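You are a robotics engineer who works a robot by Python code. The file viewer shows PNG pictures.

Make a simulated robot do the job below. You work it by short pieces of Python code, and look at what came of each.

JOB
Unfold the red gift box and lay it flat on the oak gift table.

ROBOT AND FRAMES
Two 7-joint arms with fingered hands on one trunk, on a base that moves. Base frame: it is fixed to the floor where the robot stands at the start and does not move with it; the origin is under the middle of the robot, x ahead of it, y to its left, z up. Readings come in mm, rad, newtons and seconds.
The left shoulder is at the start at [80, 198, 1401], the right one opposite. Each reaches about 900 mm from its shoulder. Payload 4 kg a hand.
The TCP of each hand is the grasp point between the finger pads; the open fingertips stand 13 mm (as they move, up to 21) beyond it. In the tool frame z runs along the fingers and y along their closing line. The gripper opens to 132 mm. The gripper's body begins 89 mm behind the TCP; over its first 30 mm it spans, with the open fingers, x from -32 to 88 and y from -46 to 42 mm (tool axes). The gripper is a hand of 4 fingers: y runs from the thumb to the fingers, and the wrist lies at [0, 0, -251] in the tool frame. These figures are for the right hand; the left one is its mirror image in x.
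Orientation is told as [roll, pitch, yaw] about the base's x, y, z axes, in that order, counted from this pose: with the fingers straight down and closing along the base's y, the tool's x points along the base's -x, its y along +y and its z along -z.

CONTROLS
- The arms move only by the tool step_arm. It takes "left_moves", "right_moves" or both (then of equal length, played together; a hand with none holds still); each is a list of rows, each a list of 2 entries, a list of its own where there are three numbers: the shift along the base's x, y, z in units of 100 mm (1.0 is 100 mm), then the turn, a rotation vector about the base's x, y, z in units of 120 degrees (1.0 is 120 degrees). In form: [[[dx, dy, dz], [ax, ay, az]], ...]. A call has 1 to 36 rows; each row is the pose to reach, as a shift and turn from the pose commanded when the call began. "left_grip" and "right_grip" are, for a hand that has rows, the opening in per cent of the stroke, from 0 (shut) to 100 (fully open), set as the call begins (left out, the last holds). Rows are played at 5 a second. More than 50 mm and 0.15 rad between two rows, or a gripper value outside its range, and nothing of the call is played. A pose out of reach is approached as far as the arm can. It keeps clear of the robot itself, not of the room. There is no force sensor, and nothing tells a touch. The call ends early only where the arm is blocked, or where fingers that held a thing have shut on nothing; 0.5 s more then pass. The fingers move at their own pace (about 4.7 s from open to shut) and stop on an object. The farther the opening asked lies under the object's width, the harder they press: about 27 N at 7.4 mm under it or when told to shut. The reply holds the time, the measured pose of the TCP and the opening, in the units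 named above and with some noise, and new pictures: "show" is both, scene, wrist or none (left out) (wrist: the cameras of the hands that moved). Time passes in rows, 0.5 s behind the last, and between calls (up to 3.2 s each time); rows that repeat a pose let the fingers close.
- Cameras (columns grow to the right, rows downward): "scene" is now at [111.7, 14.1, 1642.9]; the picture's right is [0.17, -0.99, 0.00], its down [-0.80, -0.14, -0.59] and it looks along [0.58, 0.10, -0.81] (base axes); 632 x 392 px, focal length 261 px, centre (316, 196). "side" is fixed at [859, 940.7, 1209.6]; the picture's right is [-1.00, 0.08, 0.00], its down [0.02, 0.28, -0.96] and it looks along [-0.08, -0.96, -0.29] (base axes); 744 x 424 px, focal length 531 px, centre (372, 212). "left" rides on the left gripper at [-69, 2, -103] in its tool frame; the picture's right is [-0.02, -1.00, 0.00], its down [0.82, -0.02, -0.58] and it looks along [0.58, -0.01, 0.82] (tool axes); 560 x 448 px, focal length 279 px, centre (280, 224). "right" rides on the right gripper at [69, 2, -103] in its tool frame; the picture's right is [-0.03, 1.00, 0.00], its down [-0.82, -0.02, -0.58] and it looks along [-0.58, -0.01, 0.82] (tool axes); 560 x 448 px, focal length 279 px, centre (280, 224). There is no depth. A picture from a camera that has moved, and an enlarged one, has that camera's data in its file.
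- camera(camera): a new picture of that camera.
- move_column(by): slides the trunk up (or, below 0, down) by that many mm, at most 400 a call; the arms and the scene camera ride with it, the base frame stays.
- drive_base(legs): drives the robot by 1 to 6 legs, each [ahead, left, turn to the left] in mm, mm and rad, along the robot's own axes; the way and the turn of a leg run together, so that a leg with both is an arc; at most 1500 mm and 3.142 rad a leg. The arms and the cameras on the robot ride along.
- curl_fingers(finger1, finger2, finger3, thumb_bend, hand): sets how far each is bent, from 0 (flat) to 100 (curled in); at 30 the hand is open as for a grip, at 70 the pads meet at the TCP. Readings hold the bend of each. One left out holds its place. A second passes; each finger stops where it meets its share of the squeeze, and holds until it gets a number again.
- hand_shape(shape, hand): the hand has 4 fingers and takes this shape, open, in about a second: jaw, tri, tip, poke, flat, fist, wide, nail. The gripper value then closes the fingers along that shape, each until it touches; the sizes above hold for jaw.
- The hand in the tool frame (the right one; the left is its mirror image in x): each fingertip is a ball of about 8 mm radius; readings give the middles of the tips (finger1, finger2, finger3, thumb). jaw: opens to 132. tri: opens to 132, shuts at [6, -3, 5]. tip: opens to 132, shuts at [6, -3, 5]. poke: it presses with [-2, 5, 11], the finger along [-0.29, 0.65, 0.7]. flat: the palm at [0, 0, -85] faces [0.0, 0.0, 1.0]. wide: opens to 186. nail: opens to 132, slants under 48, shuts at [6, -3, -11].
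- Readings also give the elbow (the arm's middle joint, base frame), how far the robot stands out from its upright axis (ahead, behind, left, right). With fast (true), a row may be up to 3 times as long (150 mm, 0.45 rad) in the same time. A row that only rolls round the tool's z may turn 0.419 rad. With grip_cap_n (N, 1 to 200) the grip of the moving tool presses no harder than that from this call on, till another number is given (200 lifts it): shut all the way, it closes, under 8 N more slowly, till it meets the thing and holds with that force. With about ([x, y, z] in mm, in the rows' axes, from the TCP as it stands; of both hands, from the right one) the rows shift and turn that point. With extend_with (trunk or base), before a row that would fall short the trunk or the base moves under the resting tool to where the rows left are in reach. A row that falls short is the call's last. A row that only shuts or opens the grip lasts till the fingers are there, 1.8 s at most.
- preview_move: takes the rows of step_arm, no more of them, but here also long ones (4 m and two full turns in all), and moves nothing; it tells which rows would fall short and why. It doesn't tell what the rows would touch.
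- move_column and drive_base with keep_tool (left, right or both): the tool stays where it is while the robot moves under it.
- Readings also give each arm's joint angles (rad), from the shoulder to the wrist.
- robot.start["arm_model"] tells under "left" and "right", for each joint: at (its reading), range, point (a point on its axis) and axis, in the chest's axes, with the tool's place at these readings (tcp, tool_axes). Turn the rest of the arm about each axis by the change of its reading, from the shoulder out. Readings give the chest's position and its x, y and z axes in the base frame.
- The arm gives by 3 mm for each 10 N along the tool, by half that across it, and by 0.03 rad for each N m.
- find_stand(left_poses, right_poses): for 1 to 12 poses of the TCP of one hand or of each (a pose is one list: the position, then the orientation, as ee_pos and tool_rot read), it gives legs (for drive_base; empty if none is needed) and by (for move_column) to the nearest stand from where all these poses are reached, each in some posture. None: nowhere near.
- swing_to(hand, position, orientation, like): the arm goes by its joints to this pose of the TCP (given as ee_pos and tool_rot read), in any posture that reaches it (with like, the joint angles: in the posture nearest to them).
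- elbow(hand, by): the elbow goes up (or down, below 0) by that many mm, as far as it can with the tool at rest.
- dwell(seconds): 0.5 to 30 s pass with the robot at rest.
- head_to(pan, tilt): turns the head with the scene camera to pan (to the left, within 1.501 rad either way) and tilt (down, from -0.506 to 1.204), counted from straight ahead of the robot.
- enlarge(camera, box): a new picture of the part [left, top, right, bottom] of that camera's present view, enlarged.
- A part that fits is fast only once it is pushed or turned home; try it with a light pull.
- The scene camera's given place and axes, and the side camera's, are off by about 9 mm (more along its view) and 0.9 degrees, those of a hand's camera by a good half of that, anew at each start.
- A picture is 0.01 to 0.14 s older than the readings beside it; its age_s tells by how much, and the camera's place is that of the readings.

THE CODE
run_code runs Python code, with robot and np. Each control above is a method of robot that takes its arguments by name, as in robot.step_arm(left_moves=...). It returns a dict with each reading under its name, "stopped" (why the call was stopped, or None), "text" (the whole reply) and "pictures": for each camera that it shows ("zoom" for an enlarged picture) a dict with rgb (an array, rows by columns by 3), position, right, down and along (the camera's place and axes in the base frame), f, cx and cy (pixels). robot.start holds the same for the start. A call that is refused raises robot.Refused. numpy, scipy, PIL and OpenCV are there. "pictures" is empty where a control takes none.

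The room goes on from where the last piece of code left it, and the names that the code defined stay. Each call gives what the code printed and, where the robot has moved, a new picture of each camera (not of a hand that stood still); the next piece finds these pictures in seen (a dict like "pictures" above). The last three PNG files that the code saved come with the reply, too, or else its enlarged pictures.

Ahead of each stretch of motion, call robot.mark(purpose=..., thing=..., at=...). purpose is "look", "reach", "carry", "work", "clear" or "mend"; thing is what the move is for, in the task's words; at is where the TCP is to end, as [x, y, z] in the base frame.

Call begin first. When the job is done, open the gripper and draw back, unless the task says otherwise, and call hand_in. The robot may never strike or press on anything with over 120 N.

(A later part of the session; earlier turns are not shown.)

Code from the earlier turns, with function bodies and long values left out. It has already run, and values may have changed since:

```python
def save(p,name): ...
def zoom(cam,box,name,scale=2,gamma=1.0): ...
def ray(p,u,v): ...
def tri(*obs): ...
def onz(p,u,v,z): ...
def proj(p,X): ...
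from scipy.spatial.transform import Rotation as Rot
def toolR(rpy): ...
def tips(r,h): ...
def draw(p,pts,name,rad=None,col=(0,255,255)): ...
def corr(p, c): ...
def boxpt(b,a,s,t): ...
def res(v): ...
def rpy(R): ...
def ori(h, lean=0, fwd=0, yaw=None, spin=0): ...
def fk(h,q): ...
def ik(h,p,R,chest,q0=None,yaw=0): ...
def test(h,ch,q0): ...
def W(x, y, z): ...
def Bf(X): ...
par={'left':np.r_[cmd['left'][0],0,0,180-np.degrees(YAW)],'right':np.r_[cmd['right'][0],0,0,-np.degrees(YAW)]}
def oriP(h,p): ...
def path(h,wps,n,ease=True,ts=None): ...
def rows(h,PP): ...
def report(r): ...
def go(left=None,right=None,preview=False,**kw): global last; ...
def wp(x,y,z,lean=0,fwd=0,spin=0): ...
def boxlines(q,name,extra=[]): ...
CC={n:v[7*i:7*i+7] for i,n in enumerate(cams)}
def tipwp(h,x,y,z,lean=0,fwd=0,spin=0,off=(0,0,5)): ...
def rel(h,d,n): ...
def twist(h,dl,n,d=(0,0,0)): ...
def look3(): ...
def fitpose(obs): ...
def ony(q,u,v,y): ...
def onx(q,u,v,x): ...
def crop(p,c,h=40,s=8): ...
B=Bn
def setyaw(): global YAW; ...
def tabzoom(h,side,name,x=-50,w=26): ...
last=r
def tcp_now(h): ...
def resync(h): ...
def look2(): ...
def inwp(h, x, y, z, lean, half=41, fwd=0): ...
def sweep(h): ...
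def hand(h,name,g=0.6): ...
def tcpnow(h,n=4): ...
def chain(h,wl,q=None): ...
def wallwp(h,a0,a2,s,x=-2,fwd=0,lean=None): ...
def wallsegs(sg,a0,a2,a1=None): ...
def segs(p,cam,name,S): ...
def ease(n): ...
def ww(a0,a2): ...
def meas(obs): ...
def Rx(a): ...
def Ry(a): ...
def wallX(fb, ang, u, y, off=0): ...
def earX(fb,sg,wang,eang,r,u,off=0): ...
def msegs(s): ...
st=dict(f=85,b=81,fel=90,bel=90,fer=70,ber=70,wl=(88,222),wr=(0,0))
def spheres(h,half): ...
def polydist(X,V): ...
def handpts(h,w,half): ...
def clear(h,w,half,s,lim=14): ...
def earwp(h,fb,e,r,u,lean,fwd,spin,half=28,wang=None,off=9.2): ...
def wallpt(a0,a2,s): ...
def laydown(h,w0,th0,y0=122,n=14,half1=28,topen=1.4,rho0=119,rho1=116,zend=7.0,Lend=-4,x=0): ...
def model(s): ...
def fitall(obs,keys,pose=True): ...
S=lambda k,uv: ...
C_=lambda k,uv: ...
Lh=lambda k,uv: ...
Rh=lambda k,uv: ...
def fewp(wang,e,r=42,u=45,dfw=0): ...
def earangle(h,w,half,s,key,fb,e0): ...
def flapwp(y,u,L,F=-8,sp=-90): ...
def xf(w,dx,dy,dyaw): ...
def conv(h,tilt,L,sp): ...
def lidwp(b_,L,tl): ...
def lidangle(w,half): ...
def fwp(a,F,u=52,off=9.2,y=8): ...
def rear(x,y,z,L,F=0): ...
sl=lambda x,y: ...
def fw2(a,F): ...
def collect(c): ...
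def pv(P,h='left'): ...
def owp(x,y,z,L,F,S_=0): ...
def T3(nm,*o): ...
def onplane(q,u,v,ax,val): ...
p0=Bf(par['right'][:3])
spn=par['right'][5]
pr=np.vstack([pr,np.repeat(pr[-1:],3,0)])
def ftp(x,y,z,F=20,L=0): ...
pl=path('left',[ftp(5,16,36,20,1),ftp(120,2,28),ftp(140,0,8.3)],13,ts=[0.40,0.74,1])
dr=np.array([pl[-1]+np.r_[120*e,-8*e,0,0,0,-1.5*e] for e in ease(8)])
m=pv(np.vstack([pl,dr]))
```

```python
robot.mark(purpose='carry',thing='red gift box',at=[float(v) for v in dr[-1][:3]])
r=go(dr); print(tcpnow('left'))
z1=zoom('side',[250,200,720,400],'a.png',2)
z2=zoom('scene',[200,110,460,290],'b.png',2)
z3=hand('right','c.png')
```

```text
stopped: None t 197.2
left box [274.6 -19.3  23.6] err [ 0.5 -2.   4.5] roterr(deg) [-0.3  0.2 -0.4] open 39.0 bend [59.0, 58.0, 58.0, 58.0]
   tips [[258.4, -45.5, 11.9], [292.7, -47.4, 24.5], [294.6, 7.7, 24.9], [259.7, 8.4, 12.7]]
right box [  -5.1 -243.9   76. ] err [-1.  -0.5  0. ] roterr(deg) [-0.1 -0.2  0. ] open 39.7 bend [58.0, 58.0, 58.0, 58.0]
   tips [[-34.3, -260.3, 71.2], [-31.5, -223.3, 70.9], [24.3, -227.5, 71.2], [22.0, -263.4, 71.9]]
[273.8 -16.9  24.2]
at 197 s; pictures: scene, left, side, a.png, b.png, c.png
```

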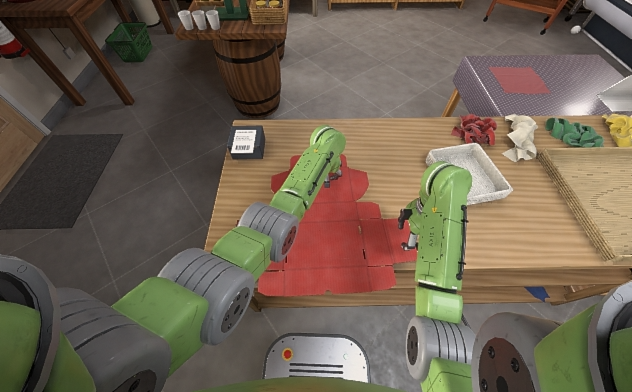

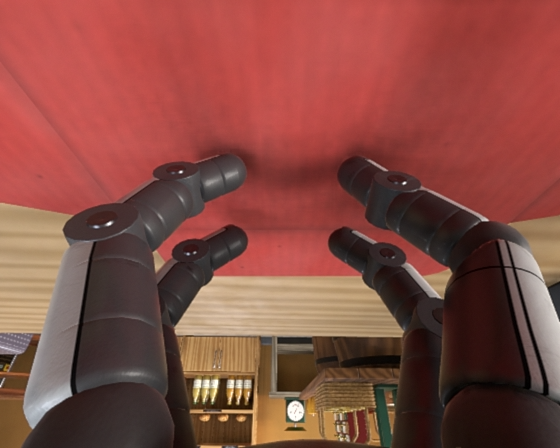

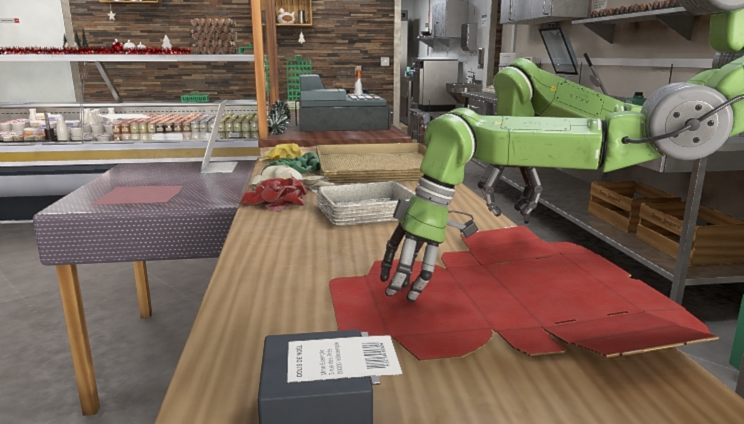

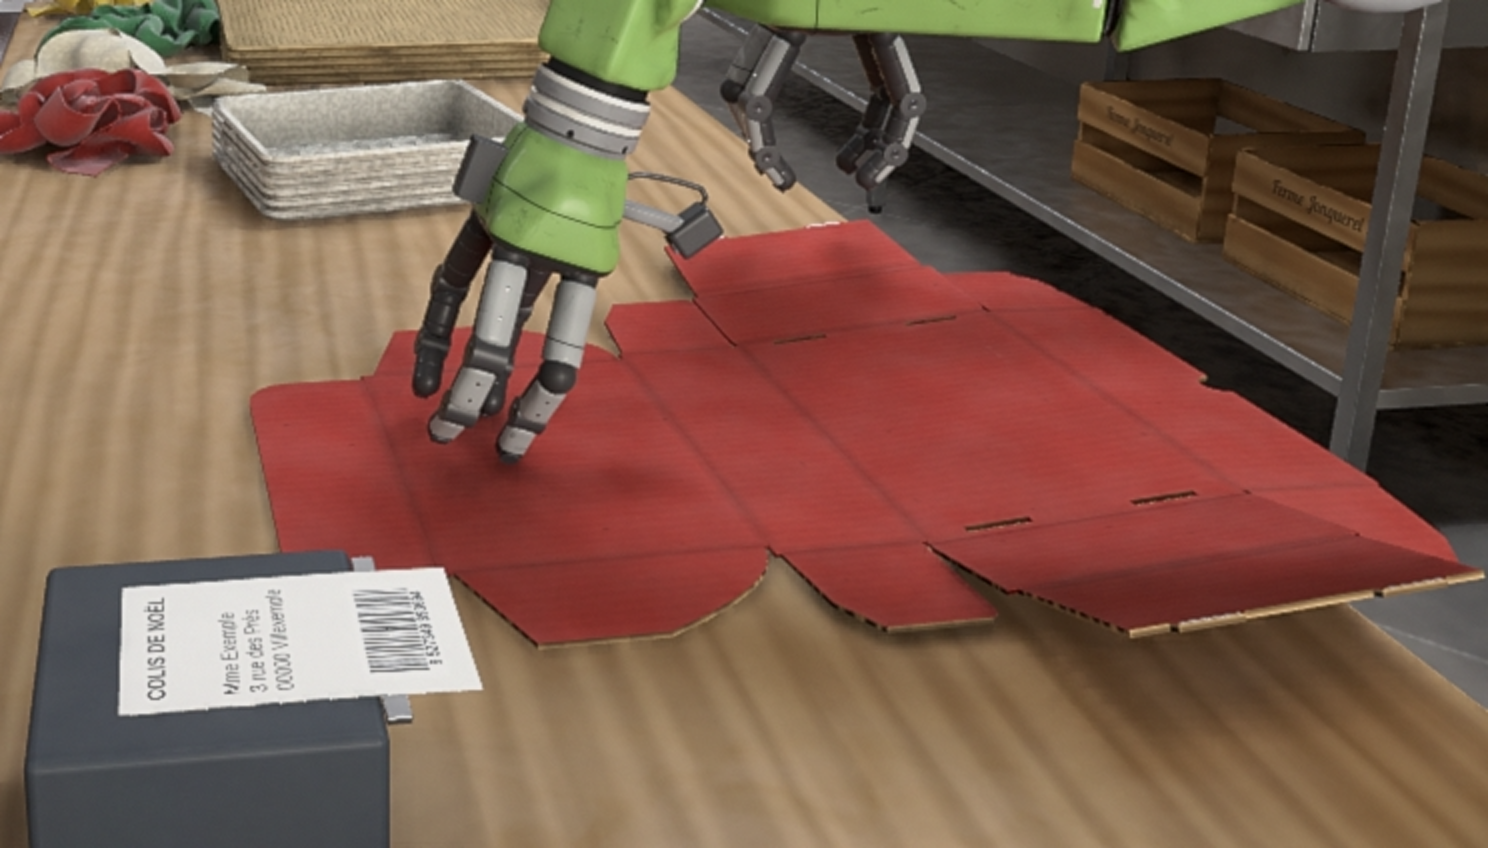

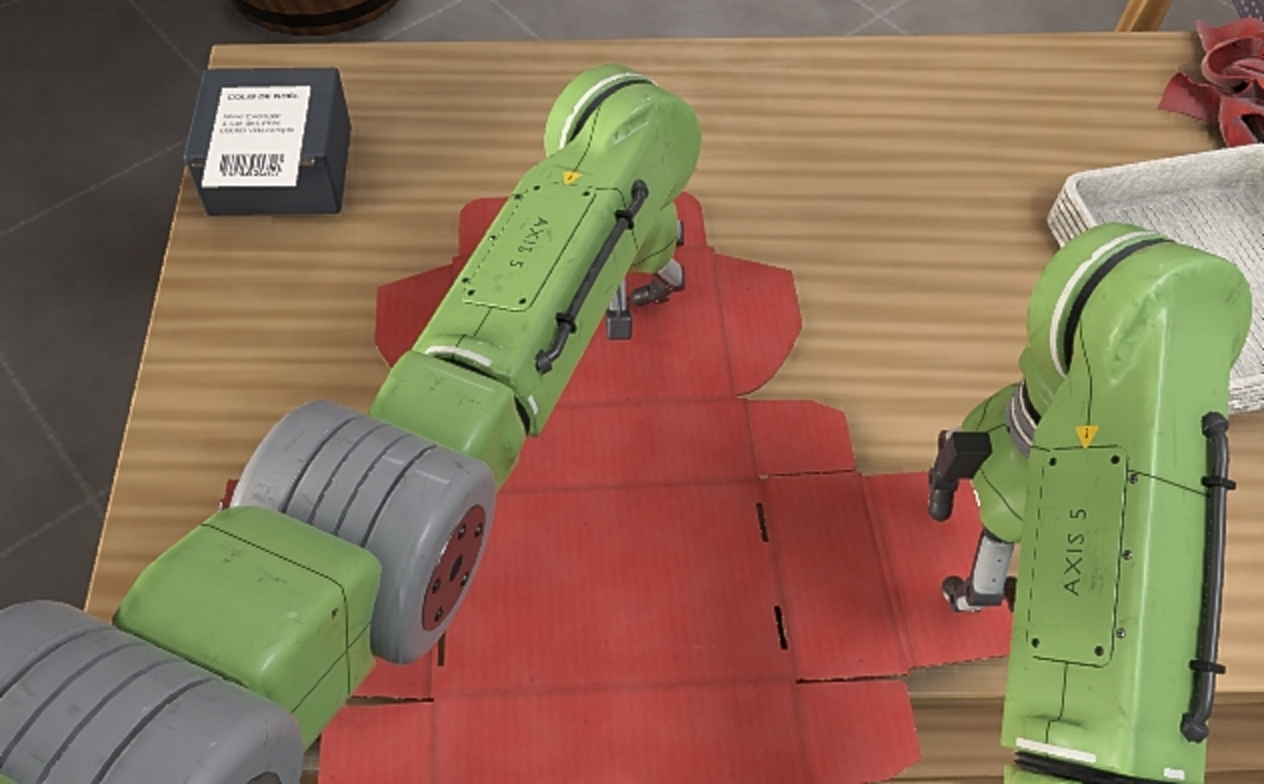

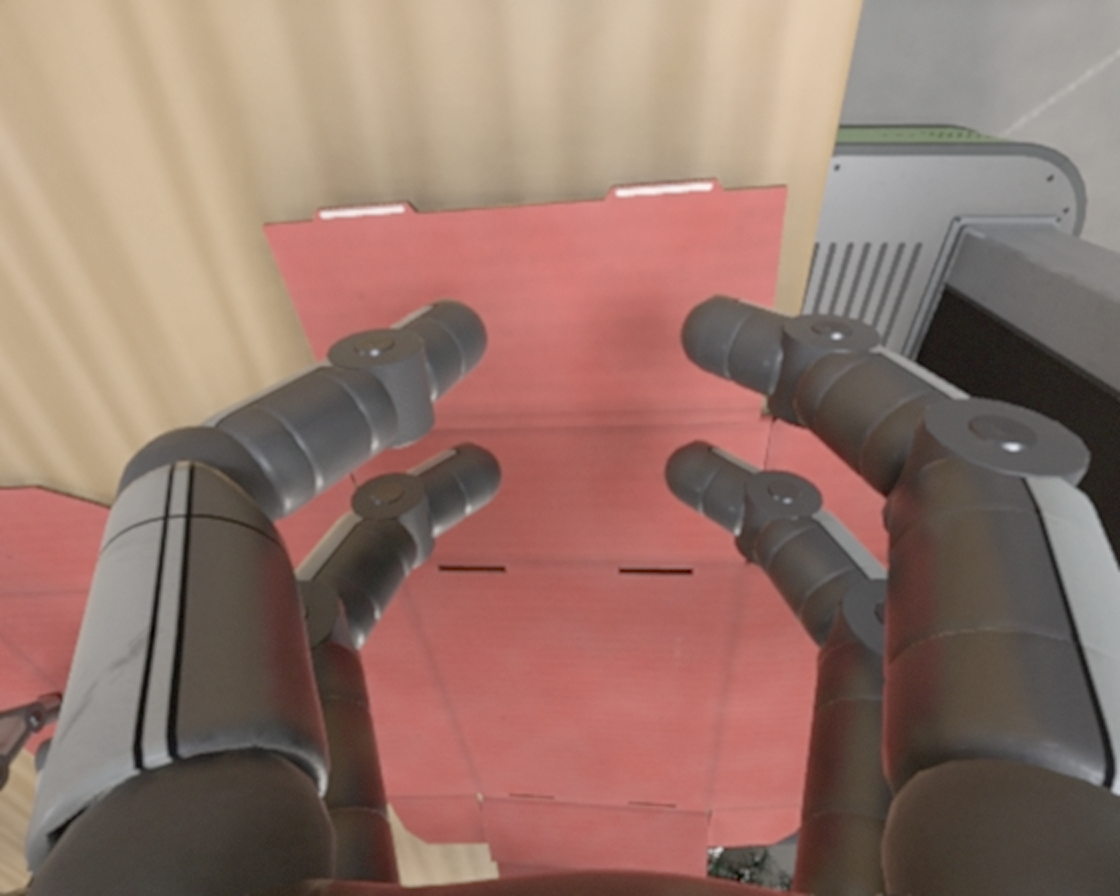

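```python
z1=zoom('side',[440,210,744,390],'a.png',2)
z2=zoom('scene',[240,190,440,314],'b.png',2)
print(last['right_joint angles'],last['right_elbow'],last['left_elbow'],last['chest position'])
```

```text
[0.164, -0.511, 1.161, 1.285, 2.155, 2.499, -1.164] [187.6, -56.7, 1077.1] [376.8, 246.4, 1116.5] [61.3, 144.3, 1334.6]
at 197 s; pictures: a.png, b.png
```

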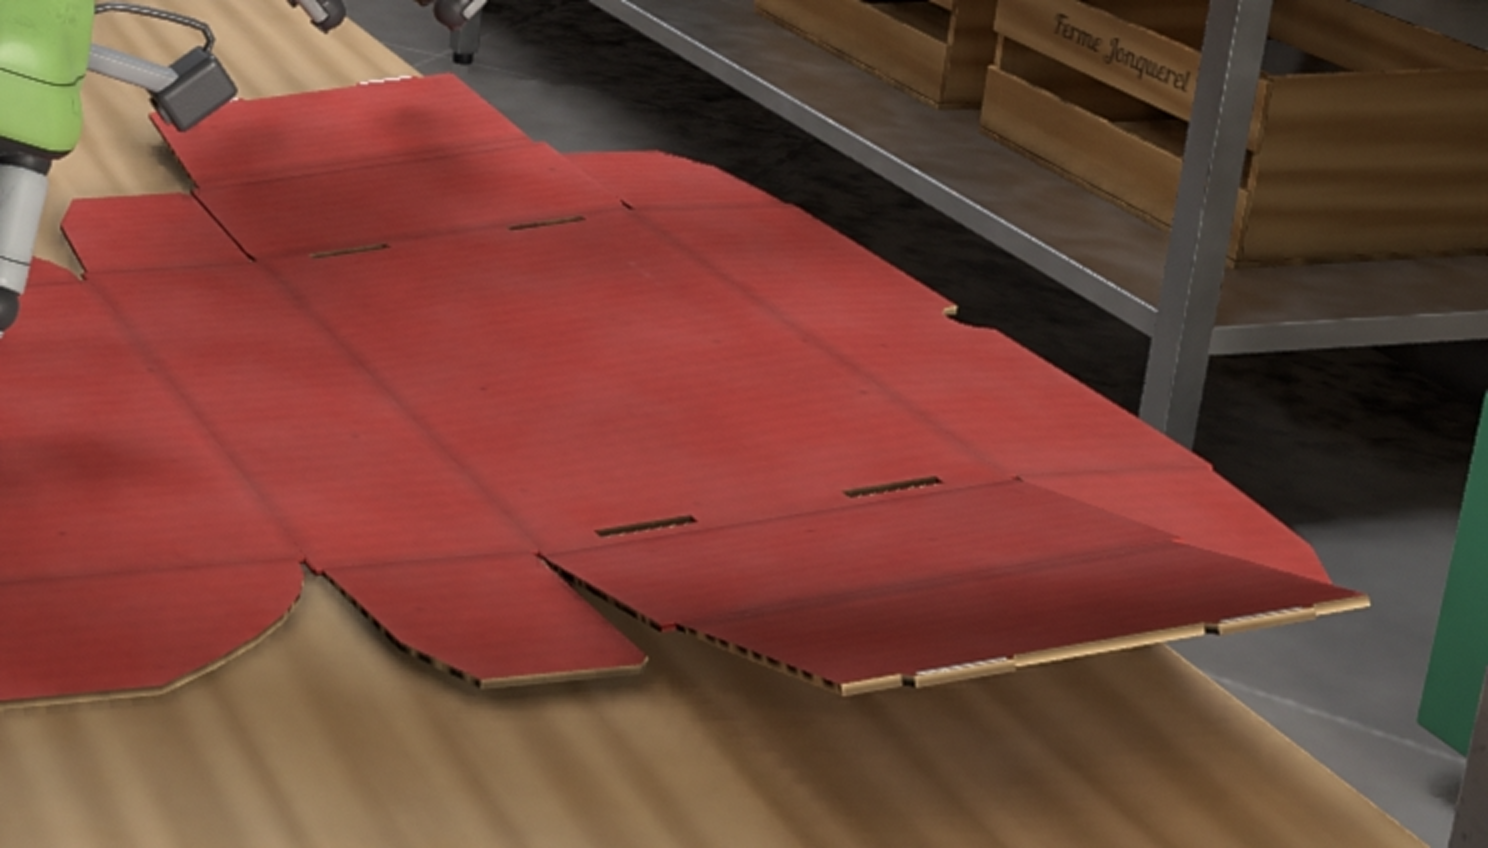

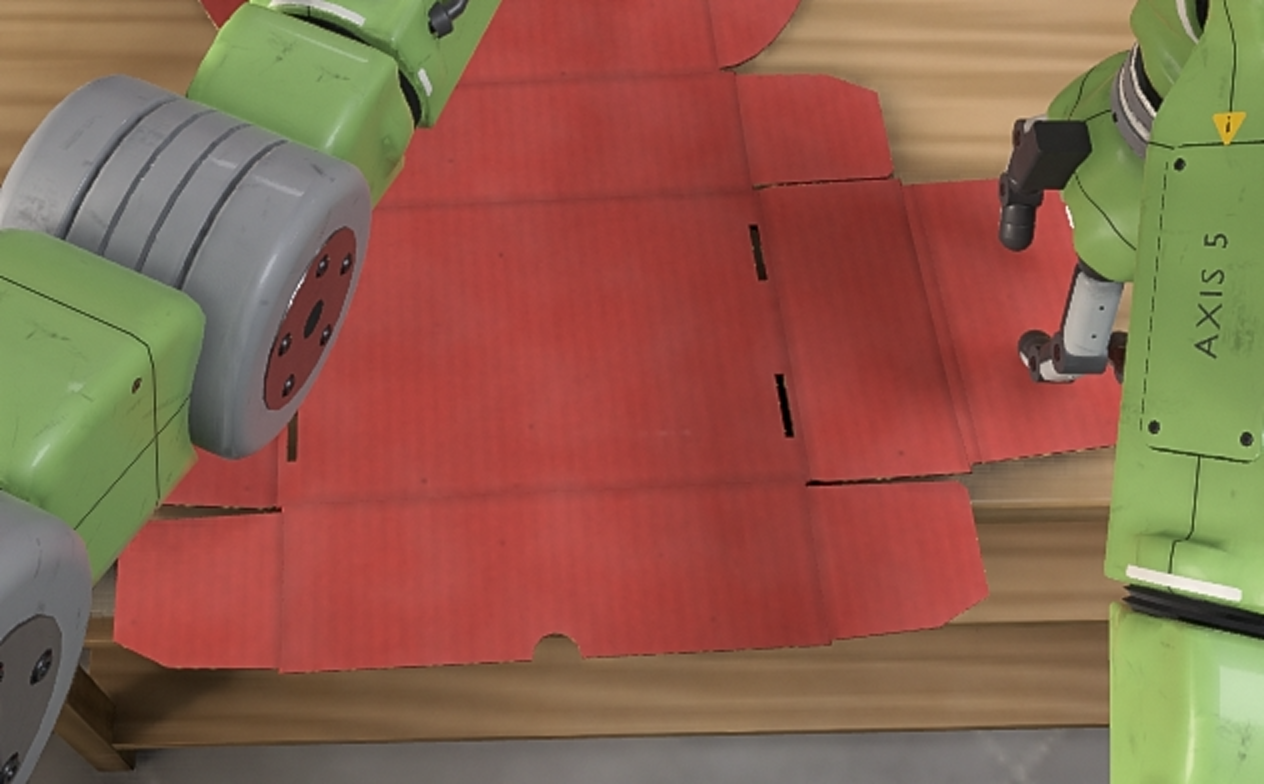

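```python
qs=corr(z1,CC['side']); qc=corr(z2,CC['scene'])
A1=T3('L corner',(qs,1212,466),(qc,279,673)); A2=T3('R corner',(qs,800,207),(qc,832,645)); T3('notch R',(qs,956,306),(qc,582,657)); T3('notch L',(qs,996,330),(qc,532,660))
A3=T3('crease L',(qs,1020,479),(qc,281,510)); A4=T3('crease R',(qs,629,206),(qc,808,483)); T3('ear L front',(qs,1313,547),(qc,166,667))
c=W(*((A3+A4)/2)); dy=np.arctan2(-(A1[0]-A2[0]+A3[0]-A4[0]),(A1[1]-A2[1]+A3[1]-A4[1]))
B[3]+=dy; B[:2]=c[:2]+80*np.array([np.cos(B[3]),np.sin(B[3])]); setyaw(); print(B[:2],np.degrees(B[3]))
Rr_=oriP('right',wp(0,0,0,0,0,90)); print(np.round(Rr_,2))
HF=41
def ntp(x,y,z,F,half=HF): return tipwp('right',x,y,z,0,F,90,off=(0,-half*np.sign(Rr_[0,1]),5))
def tilted(s,ang):
    M=model(s); Rm=Rot.from_euler('y',ang,degrees=True).as_matrix(); o=np.array([79,0,1.15])
    for k in M:
        if k in('floor','front','fel','fer','ol','sl','il','or','sr','ir'): M[k]=(M[k]-o)@Rm.T+o
    return M
def clear2(h,w,half,M,lim=14,dx=0):
    X,Rr,N=handpts(h,w,half); out=[]
    for k,V in M.items():
        d=polydist(X,V+[dx,0,0])-Rr-1.15; i=d.argmin()
        if d[i]<lim: out.append(f'{k}:{N[i]} {d[i]:.0f}')
    Xw=np.array([W(*x) for x in X]); ex=np.maximum(0,(397-0.0507*(Xw[:,1]-120))-Xw[:,0]); d=np.hypot(ex,np.maximum(0,X[:,2]))-Rr; i=d.argmin()
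    if d[i]<lim: out.append(f'table:{N[i]} {d[i]:.1f}')
    return ', '.join(out)
s=dict(st); s.update(b=0,wr=(5,8)); M=tilted(s,5); print(np.round(M['front'],1))
pr=path('right',[ntp(-110,-130,56,12,34),ntp(-163,-25,32,22),ntp(-168,0,2,25)],13,ts=[0.36,0.7,1])
for i,w in enumerate(pr): print(np.round(Bf(w[:3])),np.round(w[3:]),clear2('right',w,min(HF,28+3*i),M))
pp=np.array([ntp(-168+118*e,-3*e,2+10*min(1,e/0.45),25) for e in ease(10)])
for i,w in enumerate(pp): print(np.round(Bf(w[:3])),np.round(w[3:]),clear2('right',w,HF,M,dx=max(0,118*ease(10)[i]-22)))
print(pv(np.vstack([pr,pp]),'right'))
```

```text
L corner [-141.9  117.4   11.5] [0.6 0.6]
R corner [-143.1 -123.4   11.1] [1. 1.]
notch R [-141.5  -14.8   11.8] [0.8 0.8]
notch L [-142.     7.4   11.7] [0.4 0.4]
crease L [-71.7 118.3  13.4] [0.3 0.3]
crease R [ -70.1 -125.    14.3] [1.2 1.2]
ear L front [-136.6  167.1    9.4] [0.5 0.5]
[479.  130.2] 4.499421392558312
[[ 0.1 -1.   0. ]
 [-1.  -0.1  0. ]
 [ 0.   0.  -1. ]]
[[ -78.4 -120.    14.9]
 [-150.3 -120.    11.8]
 [-150.3  120.    11.8]
 [ -78.4  120.    14.9]]
[ -23. -225.   75.] [ 0.  2. 87.] 
[ -34. -206.   74.] [ 0.  4. 88.] 
[ -48. -184.   73.] [ 0.  6. 89.] 
[ -62. -159.   71.] [ 0.  9. 90.] 
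[ -77. -131.   68.] [ 0. 12. 90.] 
[-94. -99.  65.] [ 0. 15. 90.] 
[-111.  -64.   60.] [ 0. 18. 90.] 
[-123.  -35.   55.] [ 0. 21. 90.] 
[-128.  -21.   50.] [ 0. 22. 90.] front:inF 13
[-130.  -11.   43.] [ 0. 24. 90.] front:inR 10
[-132.   -4.   36.] [ 0. 24. 90.] front:inR 8
[-133.   -1.   29.] [ 0. 25. 90.] front:inR 9
[-133.   -0.   24.] [ 0. 25. 90.] front:inR 11
[-125.   -0.   25.] [ 0. 25. 90.] front:inR 4
[-115.   -0.   27.] [ 0. 25. 90.] front:inR -4
[-103.   -1.   30.] [ 0. 25. 90.] front:inR -8
[-89.  -1.  32.] [ 0. 25. 90.] front:inR -8
[-74.  -2.  34.] [ 0. 25. 90.] front:inR -9
[-59.  -2.  34.] [ 0. 25. 90.] front:inR -9, table:inF 8.5
[-45.  -2.  34.] [ 0. 25. 90.] front:inR -9, table:inR 4.0
[-33.  -3.  34.] [ 0. 25. 90.] front:inR -9, table:inR 4.0
[-23.  -3.  34.] [ 0. 25. 90.] front:inR -9, table:inR 4.0
[-15.  -3.  34.] [ 0. 25. 90.] front:inR -9, table:inR 4.0
every row is in reach
at 197 s; pictures: scene, side
```

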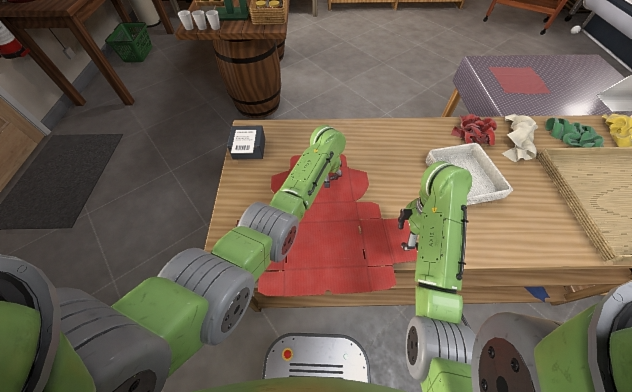

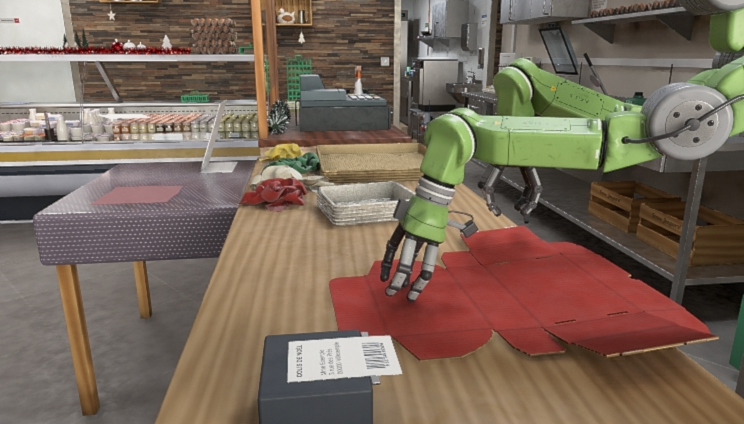

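```python
HF=74
pr=path('right',[ntp(-120,-130,56,8,55),ntp(-163,-22,32,14,74),ntp(-166,0,5,16,74)],13,ts=[0.38,0.72,1])
for i,w in enumerate(pr): print(np.round(Bf(w[:3])),np.round(w[3:]),clear2('right',w,min(HF,28+2.8*(i+1)),M),'|',clear2('right',w,74,M))
print(pv(pr,'right'))
```

```text
[ -22. -227.   76.] [ 0.  1. 87.]  | 
[ -31. -209.   75.] [ 0.  2. 88.]  | 
[ -42. -188.   73.] [ 0.  4. 89.]  | 
[ -53. -164.   71.] [ 0.  6. 90.]  | 
[ -64. -137.   69.] [ 0.  8. 90.]  | 
[ -73. -106.   67.] [ 0.  9. 90.]  | 
[-82. -69.  63.] [ 0. 11. 90.]  | 
[-89. -38.  59.] [ 0. 13. 90.]  | 
[-93. -20.  54.] [ 0. 14. 90.]  | 
[-94. -11.  48.] [ 0. 15. 90.] front:inR 8 | front:inR 10
[-96.  -4.  42.] [ 0. 15. 90.] front:inR 0 | front:inR 7
[-96.  -1.  35.] [ 0. 16. 90.] front:inF -5 | front:inR 7
[-96.  -0.  30.] [ 0. 16. 90.] front:inF -1 | front:inR 8
every row is in reach
at 197 s; pictures: scene, side
```

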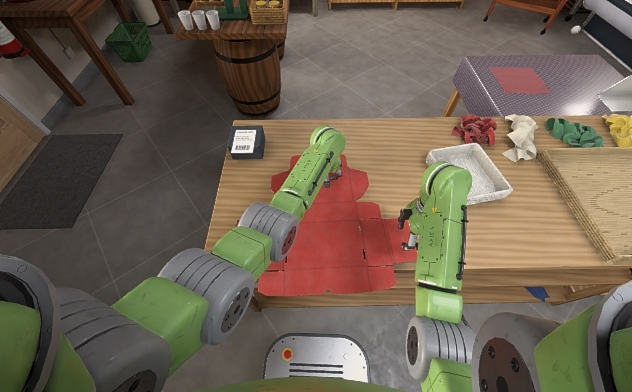

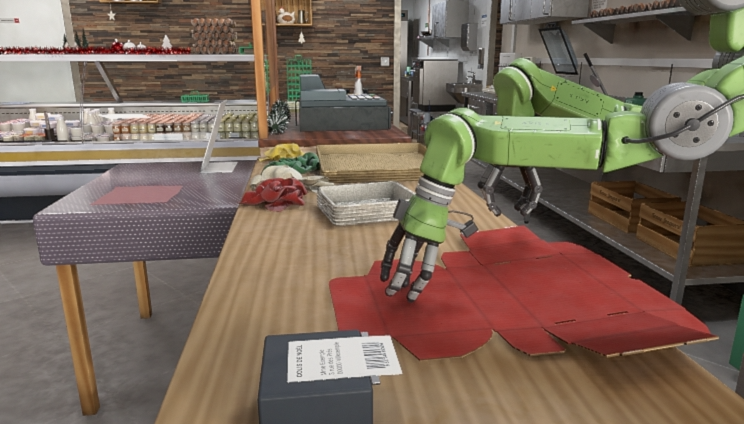

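```python
HF=60.8
pr=path('right',[ntp(-118,-130,56,8,45),ntp(-164,-22,32,14,HF),ntp(-166,0,5,16,HF)],15,ts=[0.38,0.72,1])
for i,w in enumerate(pr): print(np.round(Bf(w[:3])),np.round(w[3:]),clear2('right',w,min(HF,28+2.8*(i+1)),M))
m=pv(pr,'right'); print(m)
if m.startswith('every'):
    robot.mark(purpose='mend',thing='red gift box',at=[float(v) for v in pr[-1][:3]])
    r=go(None,pr,right_grip=80)
    z1=zoom('side',[540,200,744,330],'a.png',2,0.8)
    z2=zoom('scene',[240,190,440,314],'b.png',2)
    z3=hand('right','c.png')
```

```text
[ -21. -229.   75.] [ 0.  1. 87.] 
[ -31. -214.   75.] [ 0.  2. 88.] 
[ -41. -197.   73.] [ 0.  3. 88.] 
[ -52. -177.   72.] [ 0.  5. 89.] 
[ -63. -155.   70.] [ 0.  6. 90.] 
[ -74. -131.   67.] [ 0.  8. 90.] 
[ -84. -103.   65.] [ 0. 10. 90.] 
[-94. -71.  61.] [ 0. 11. 90.] 
[-101.  -43.   57.] [ 0. 13. 90.] 
[-106.  -24.   53.] [ 0. 14. 90.] 
[-107.  -15.   48.] [ 0. 15. 90.] front:inR 11
[-108.   -8.   42.] [ 0. 15. 90.] front:inR 9
[-109.   -3.   36.] [ 0. 16. 90.] front:inR 7
[-109.   -1.   31.] [ 0. 16. 90.] front:inR 7
[-109.   -0.   27.] [ 0. 16. 90.] front:inR 8
every row is in reach
stopped: None t 200.6
left box [266.1 -15.   22.4] err [ 1.  -0.7  3.3] roterr(deg) [-0.4  0.1 -0.4] open 40.2 bend [58.0, 58.0, 58.0, 58.0]
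   tips [[249.7, -42.3, 11.7], [284.2, -43.1, 23.4], [286.1, 12.0, 23.7], [250.6, 13.7, 10.8]]
right box [-110.9    0.    26.8] err [-1.9 -0.1  0.3] roterr(deg) [-0.4 -0.2 -0.1] open 105.3 bend [38.0, 38.0, 38.0, 38.0]
   tips [[-167.0, -17.9, 5.0], [-167.8, 18.0, 4.5], [-51.0, 18.0, 38.9], [-50.3, -17.9, 40.2]]
at 201 s; pictures: scene, right, side, a.png, b.png, c.png
```

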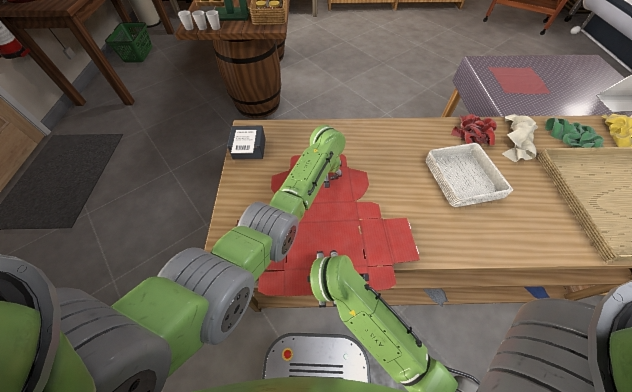

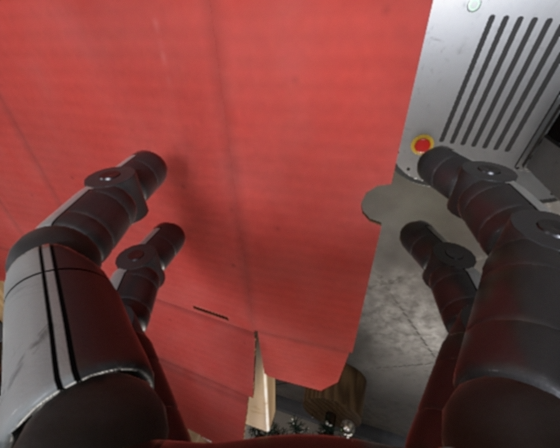

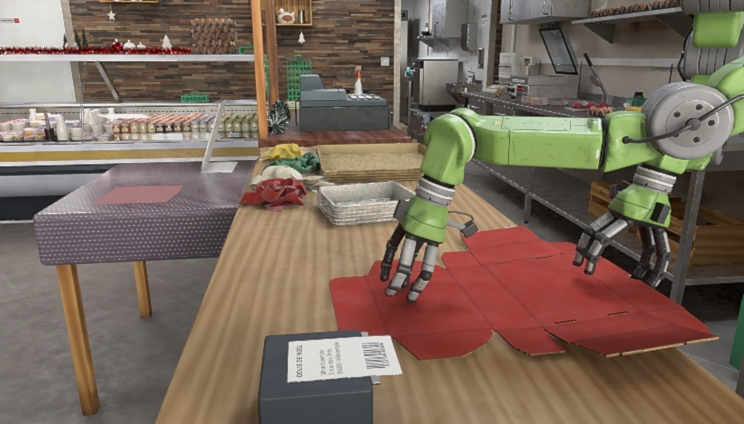

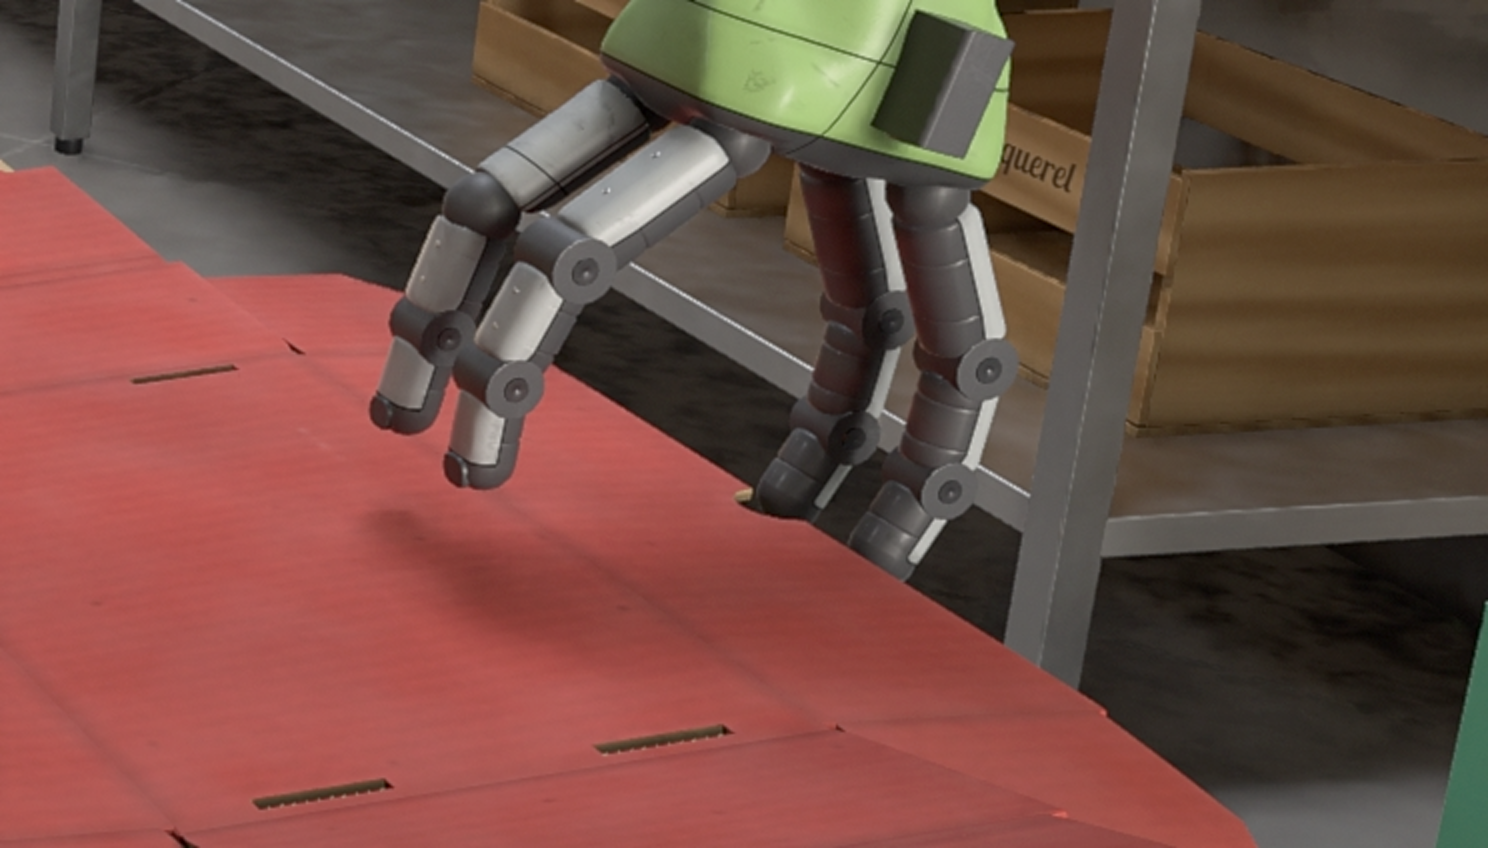

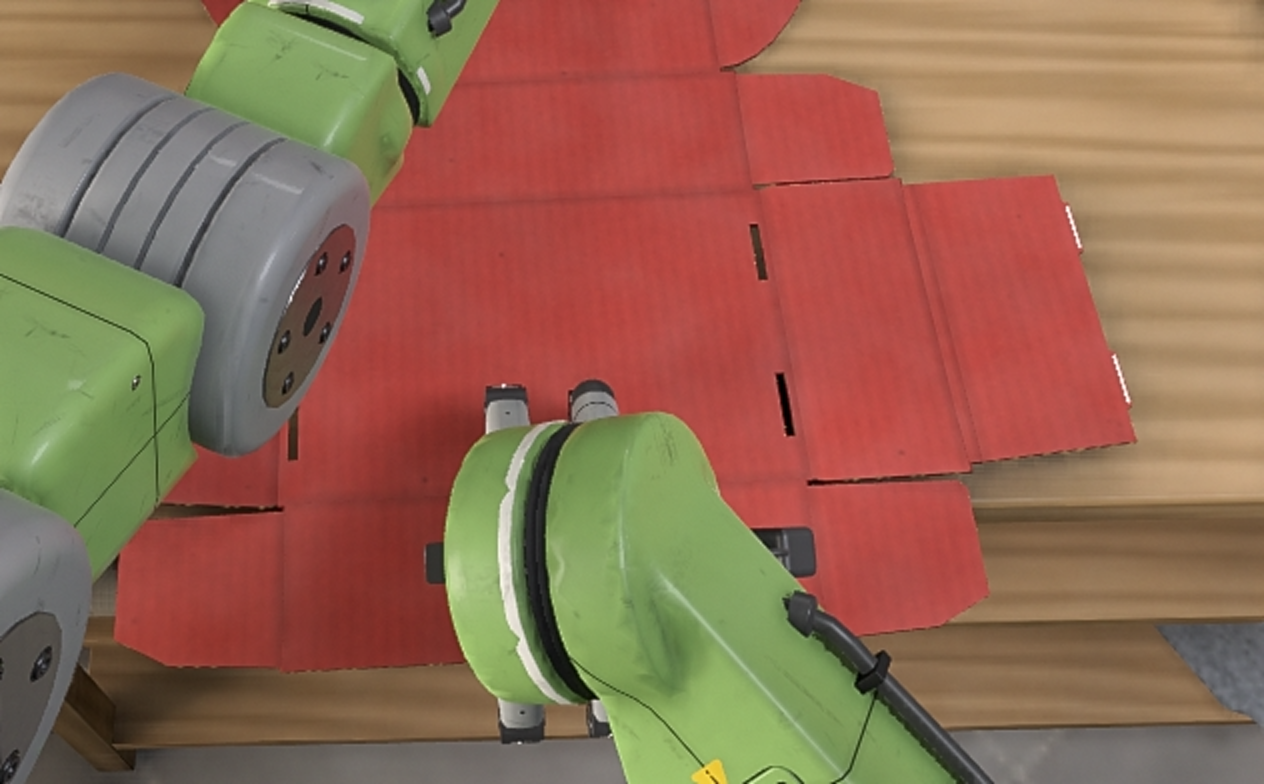

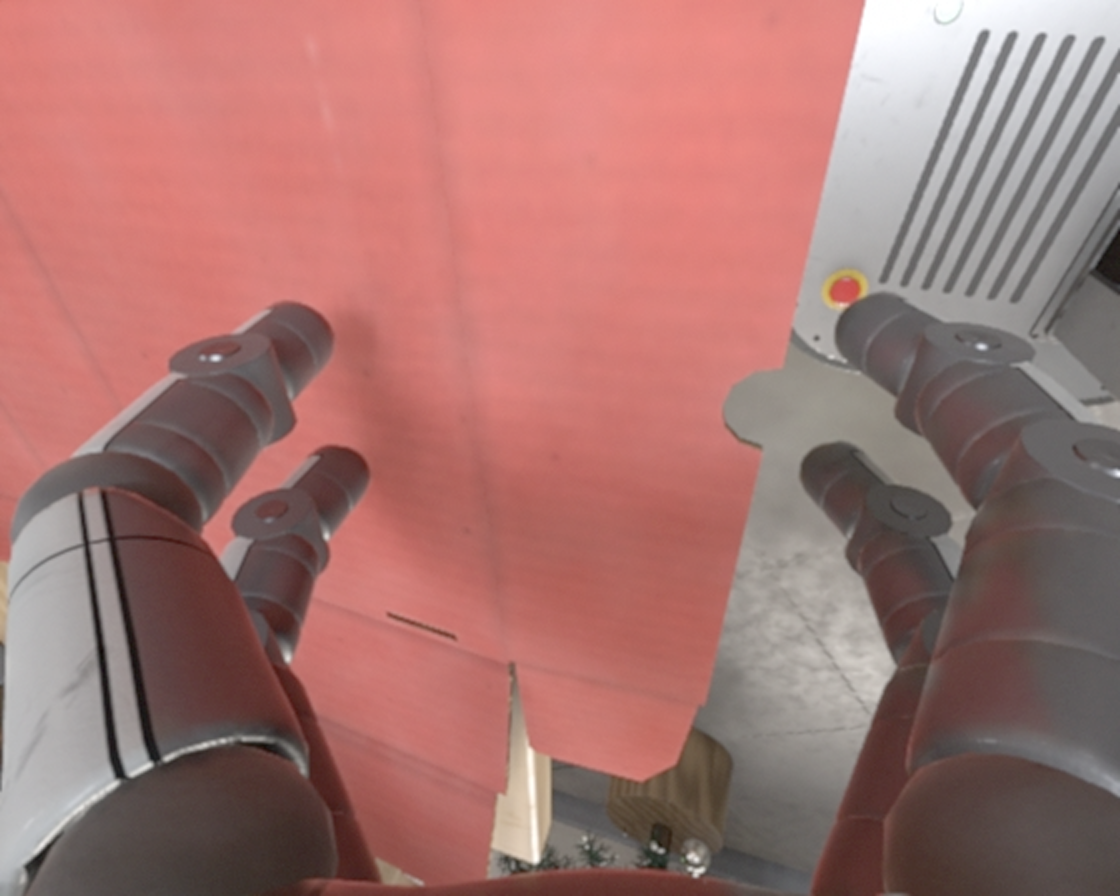

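```python
xs=[-162,-157,-150,-140,-128,-114,-100,-87,-76,-68,-62,-58]; zs=[6,6.5,7.5,9,10.5,12,12.5,12.5,12.5,12.5,12.5,12.5]
pr=np.array([ntp(x,0,z,16,HF) for x,z in zip(xs,zs)])
l0=par['left'].copy(); first=np.array([l0+np.r_[0,0,d,0,0,0] for d in (0.5,4,11)])
sv=par['left'].copy(); par['left']=first[-1].copy()
rest=path('left',[wp(215,70,74,0,12,0),wp(98,220,84,0,0,0)],9,ts=[0.38,1]); par['left']=sv
pl=np.vstack([first,rest])
for w,x in zip(pl,xs): print(np.round(Bf(w[:3])),np.round(w[3:]),clear2('left',w,28,M,dx=max(0,x+157)))
print(np.round(np.linalg.norm(np.diff(pl[:,:3],axis=0),axis=1)))
m=robot.preview_move(left_moves=rows('left',pl),right_moves=rows('right',pr))['text']; print(m)
if m.startswith('every') and np.linalg.norm(np.diff(pl[:,:3],axis=0),axis=1).max()<50:
    robot.mark(purpose='carry',thing='red gift box',at=[float(v) for v in pr[-1][:3]])
    r=go(pl,pr)
    z1=zoom('side',[250,200,720,400],'a.png',2)
    z2=zoom('scene',[200,110,460,290],'b.png',2)
    z3=hand('right','c.png')
```

```text
[265. -14.  20.] [ 0. 20. -2.] back:inF -2, table:inF 0.5
[265. -14.  23.] [ 0. 20. -2.] back:inF 2, table:inF 4.0
[265. -14.  30.] [ 0. 20. -2.] back:inF 9, table:inF 11.0
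[257.   2.  42.] [ 0. 18. -1.] 
[244.  24.  56.] [ 0. 16. -1.] 
[228.  51.  69.] [ 0. 14. -0.] 
[207.  82.  75.] [ 0. 11.  0.] 
[184. 114.  79.] [0. 8. 0.] 
[159. 147.  82.] [0. 6. 0.] 
[135. 176.  83.] [0. 3. 0.] 
[114. 201.  84.] [0. 1. 0.] 
[ 98. 220.  84.] [ 0. -0.  0.] 
[ 4.  7. 22. 29. 34. 38. 40. 41. 38. 33. 25.]
every row is in reach
left fingertips at the last pose, as now bent (base frame): [[545.0, 328.0, 901.0], [581.0, 331.0, 901.0], [576.0, 386.0, 901.0], [539.0, 384.0, 901.0]]
right fingertips at the last pose, as now bent (base frame): [[422.0, 108.0, 834.0], [418.0, 143.0, 834.0], [535.0, 152.0, 868.0], [538.0, 116.0, 868.0]]
stopped: None t 204.0
left box [ 97.3 220.1  80.2] err [-0.7  0.  -3.8] roterr(deg) [-0.1 -0.4  0. ] open 40.2 bend [58.0, 58.0, 58.0, 58.0]
   tips [[79.2, 192.2, 75.5], [115.6, 192.6, 74.9], [115.8, 247.7, 74.8], [78.0, 248.2, 74.6]]
right box [-2.5  1.1 34. ] err [-1.7  1.  -0. ] roterr(deg) [-0.3 -0.  -0.1] open 105.1 bend [38.0, 38.0, 38.0, 38.0]
   tips [[-60.3, -16.2, 13.4], [-59.6, 19.2, 11.9], [57.4, 19.0, 46.0], [58.1, -16.9, 47.1]]
at 204 s; pictures: scene, right, left, side, a.png, b.png, c.png
```

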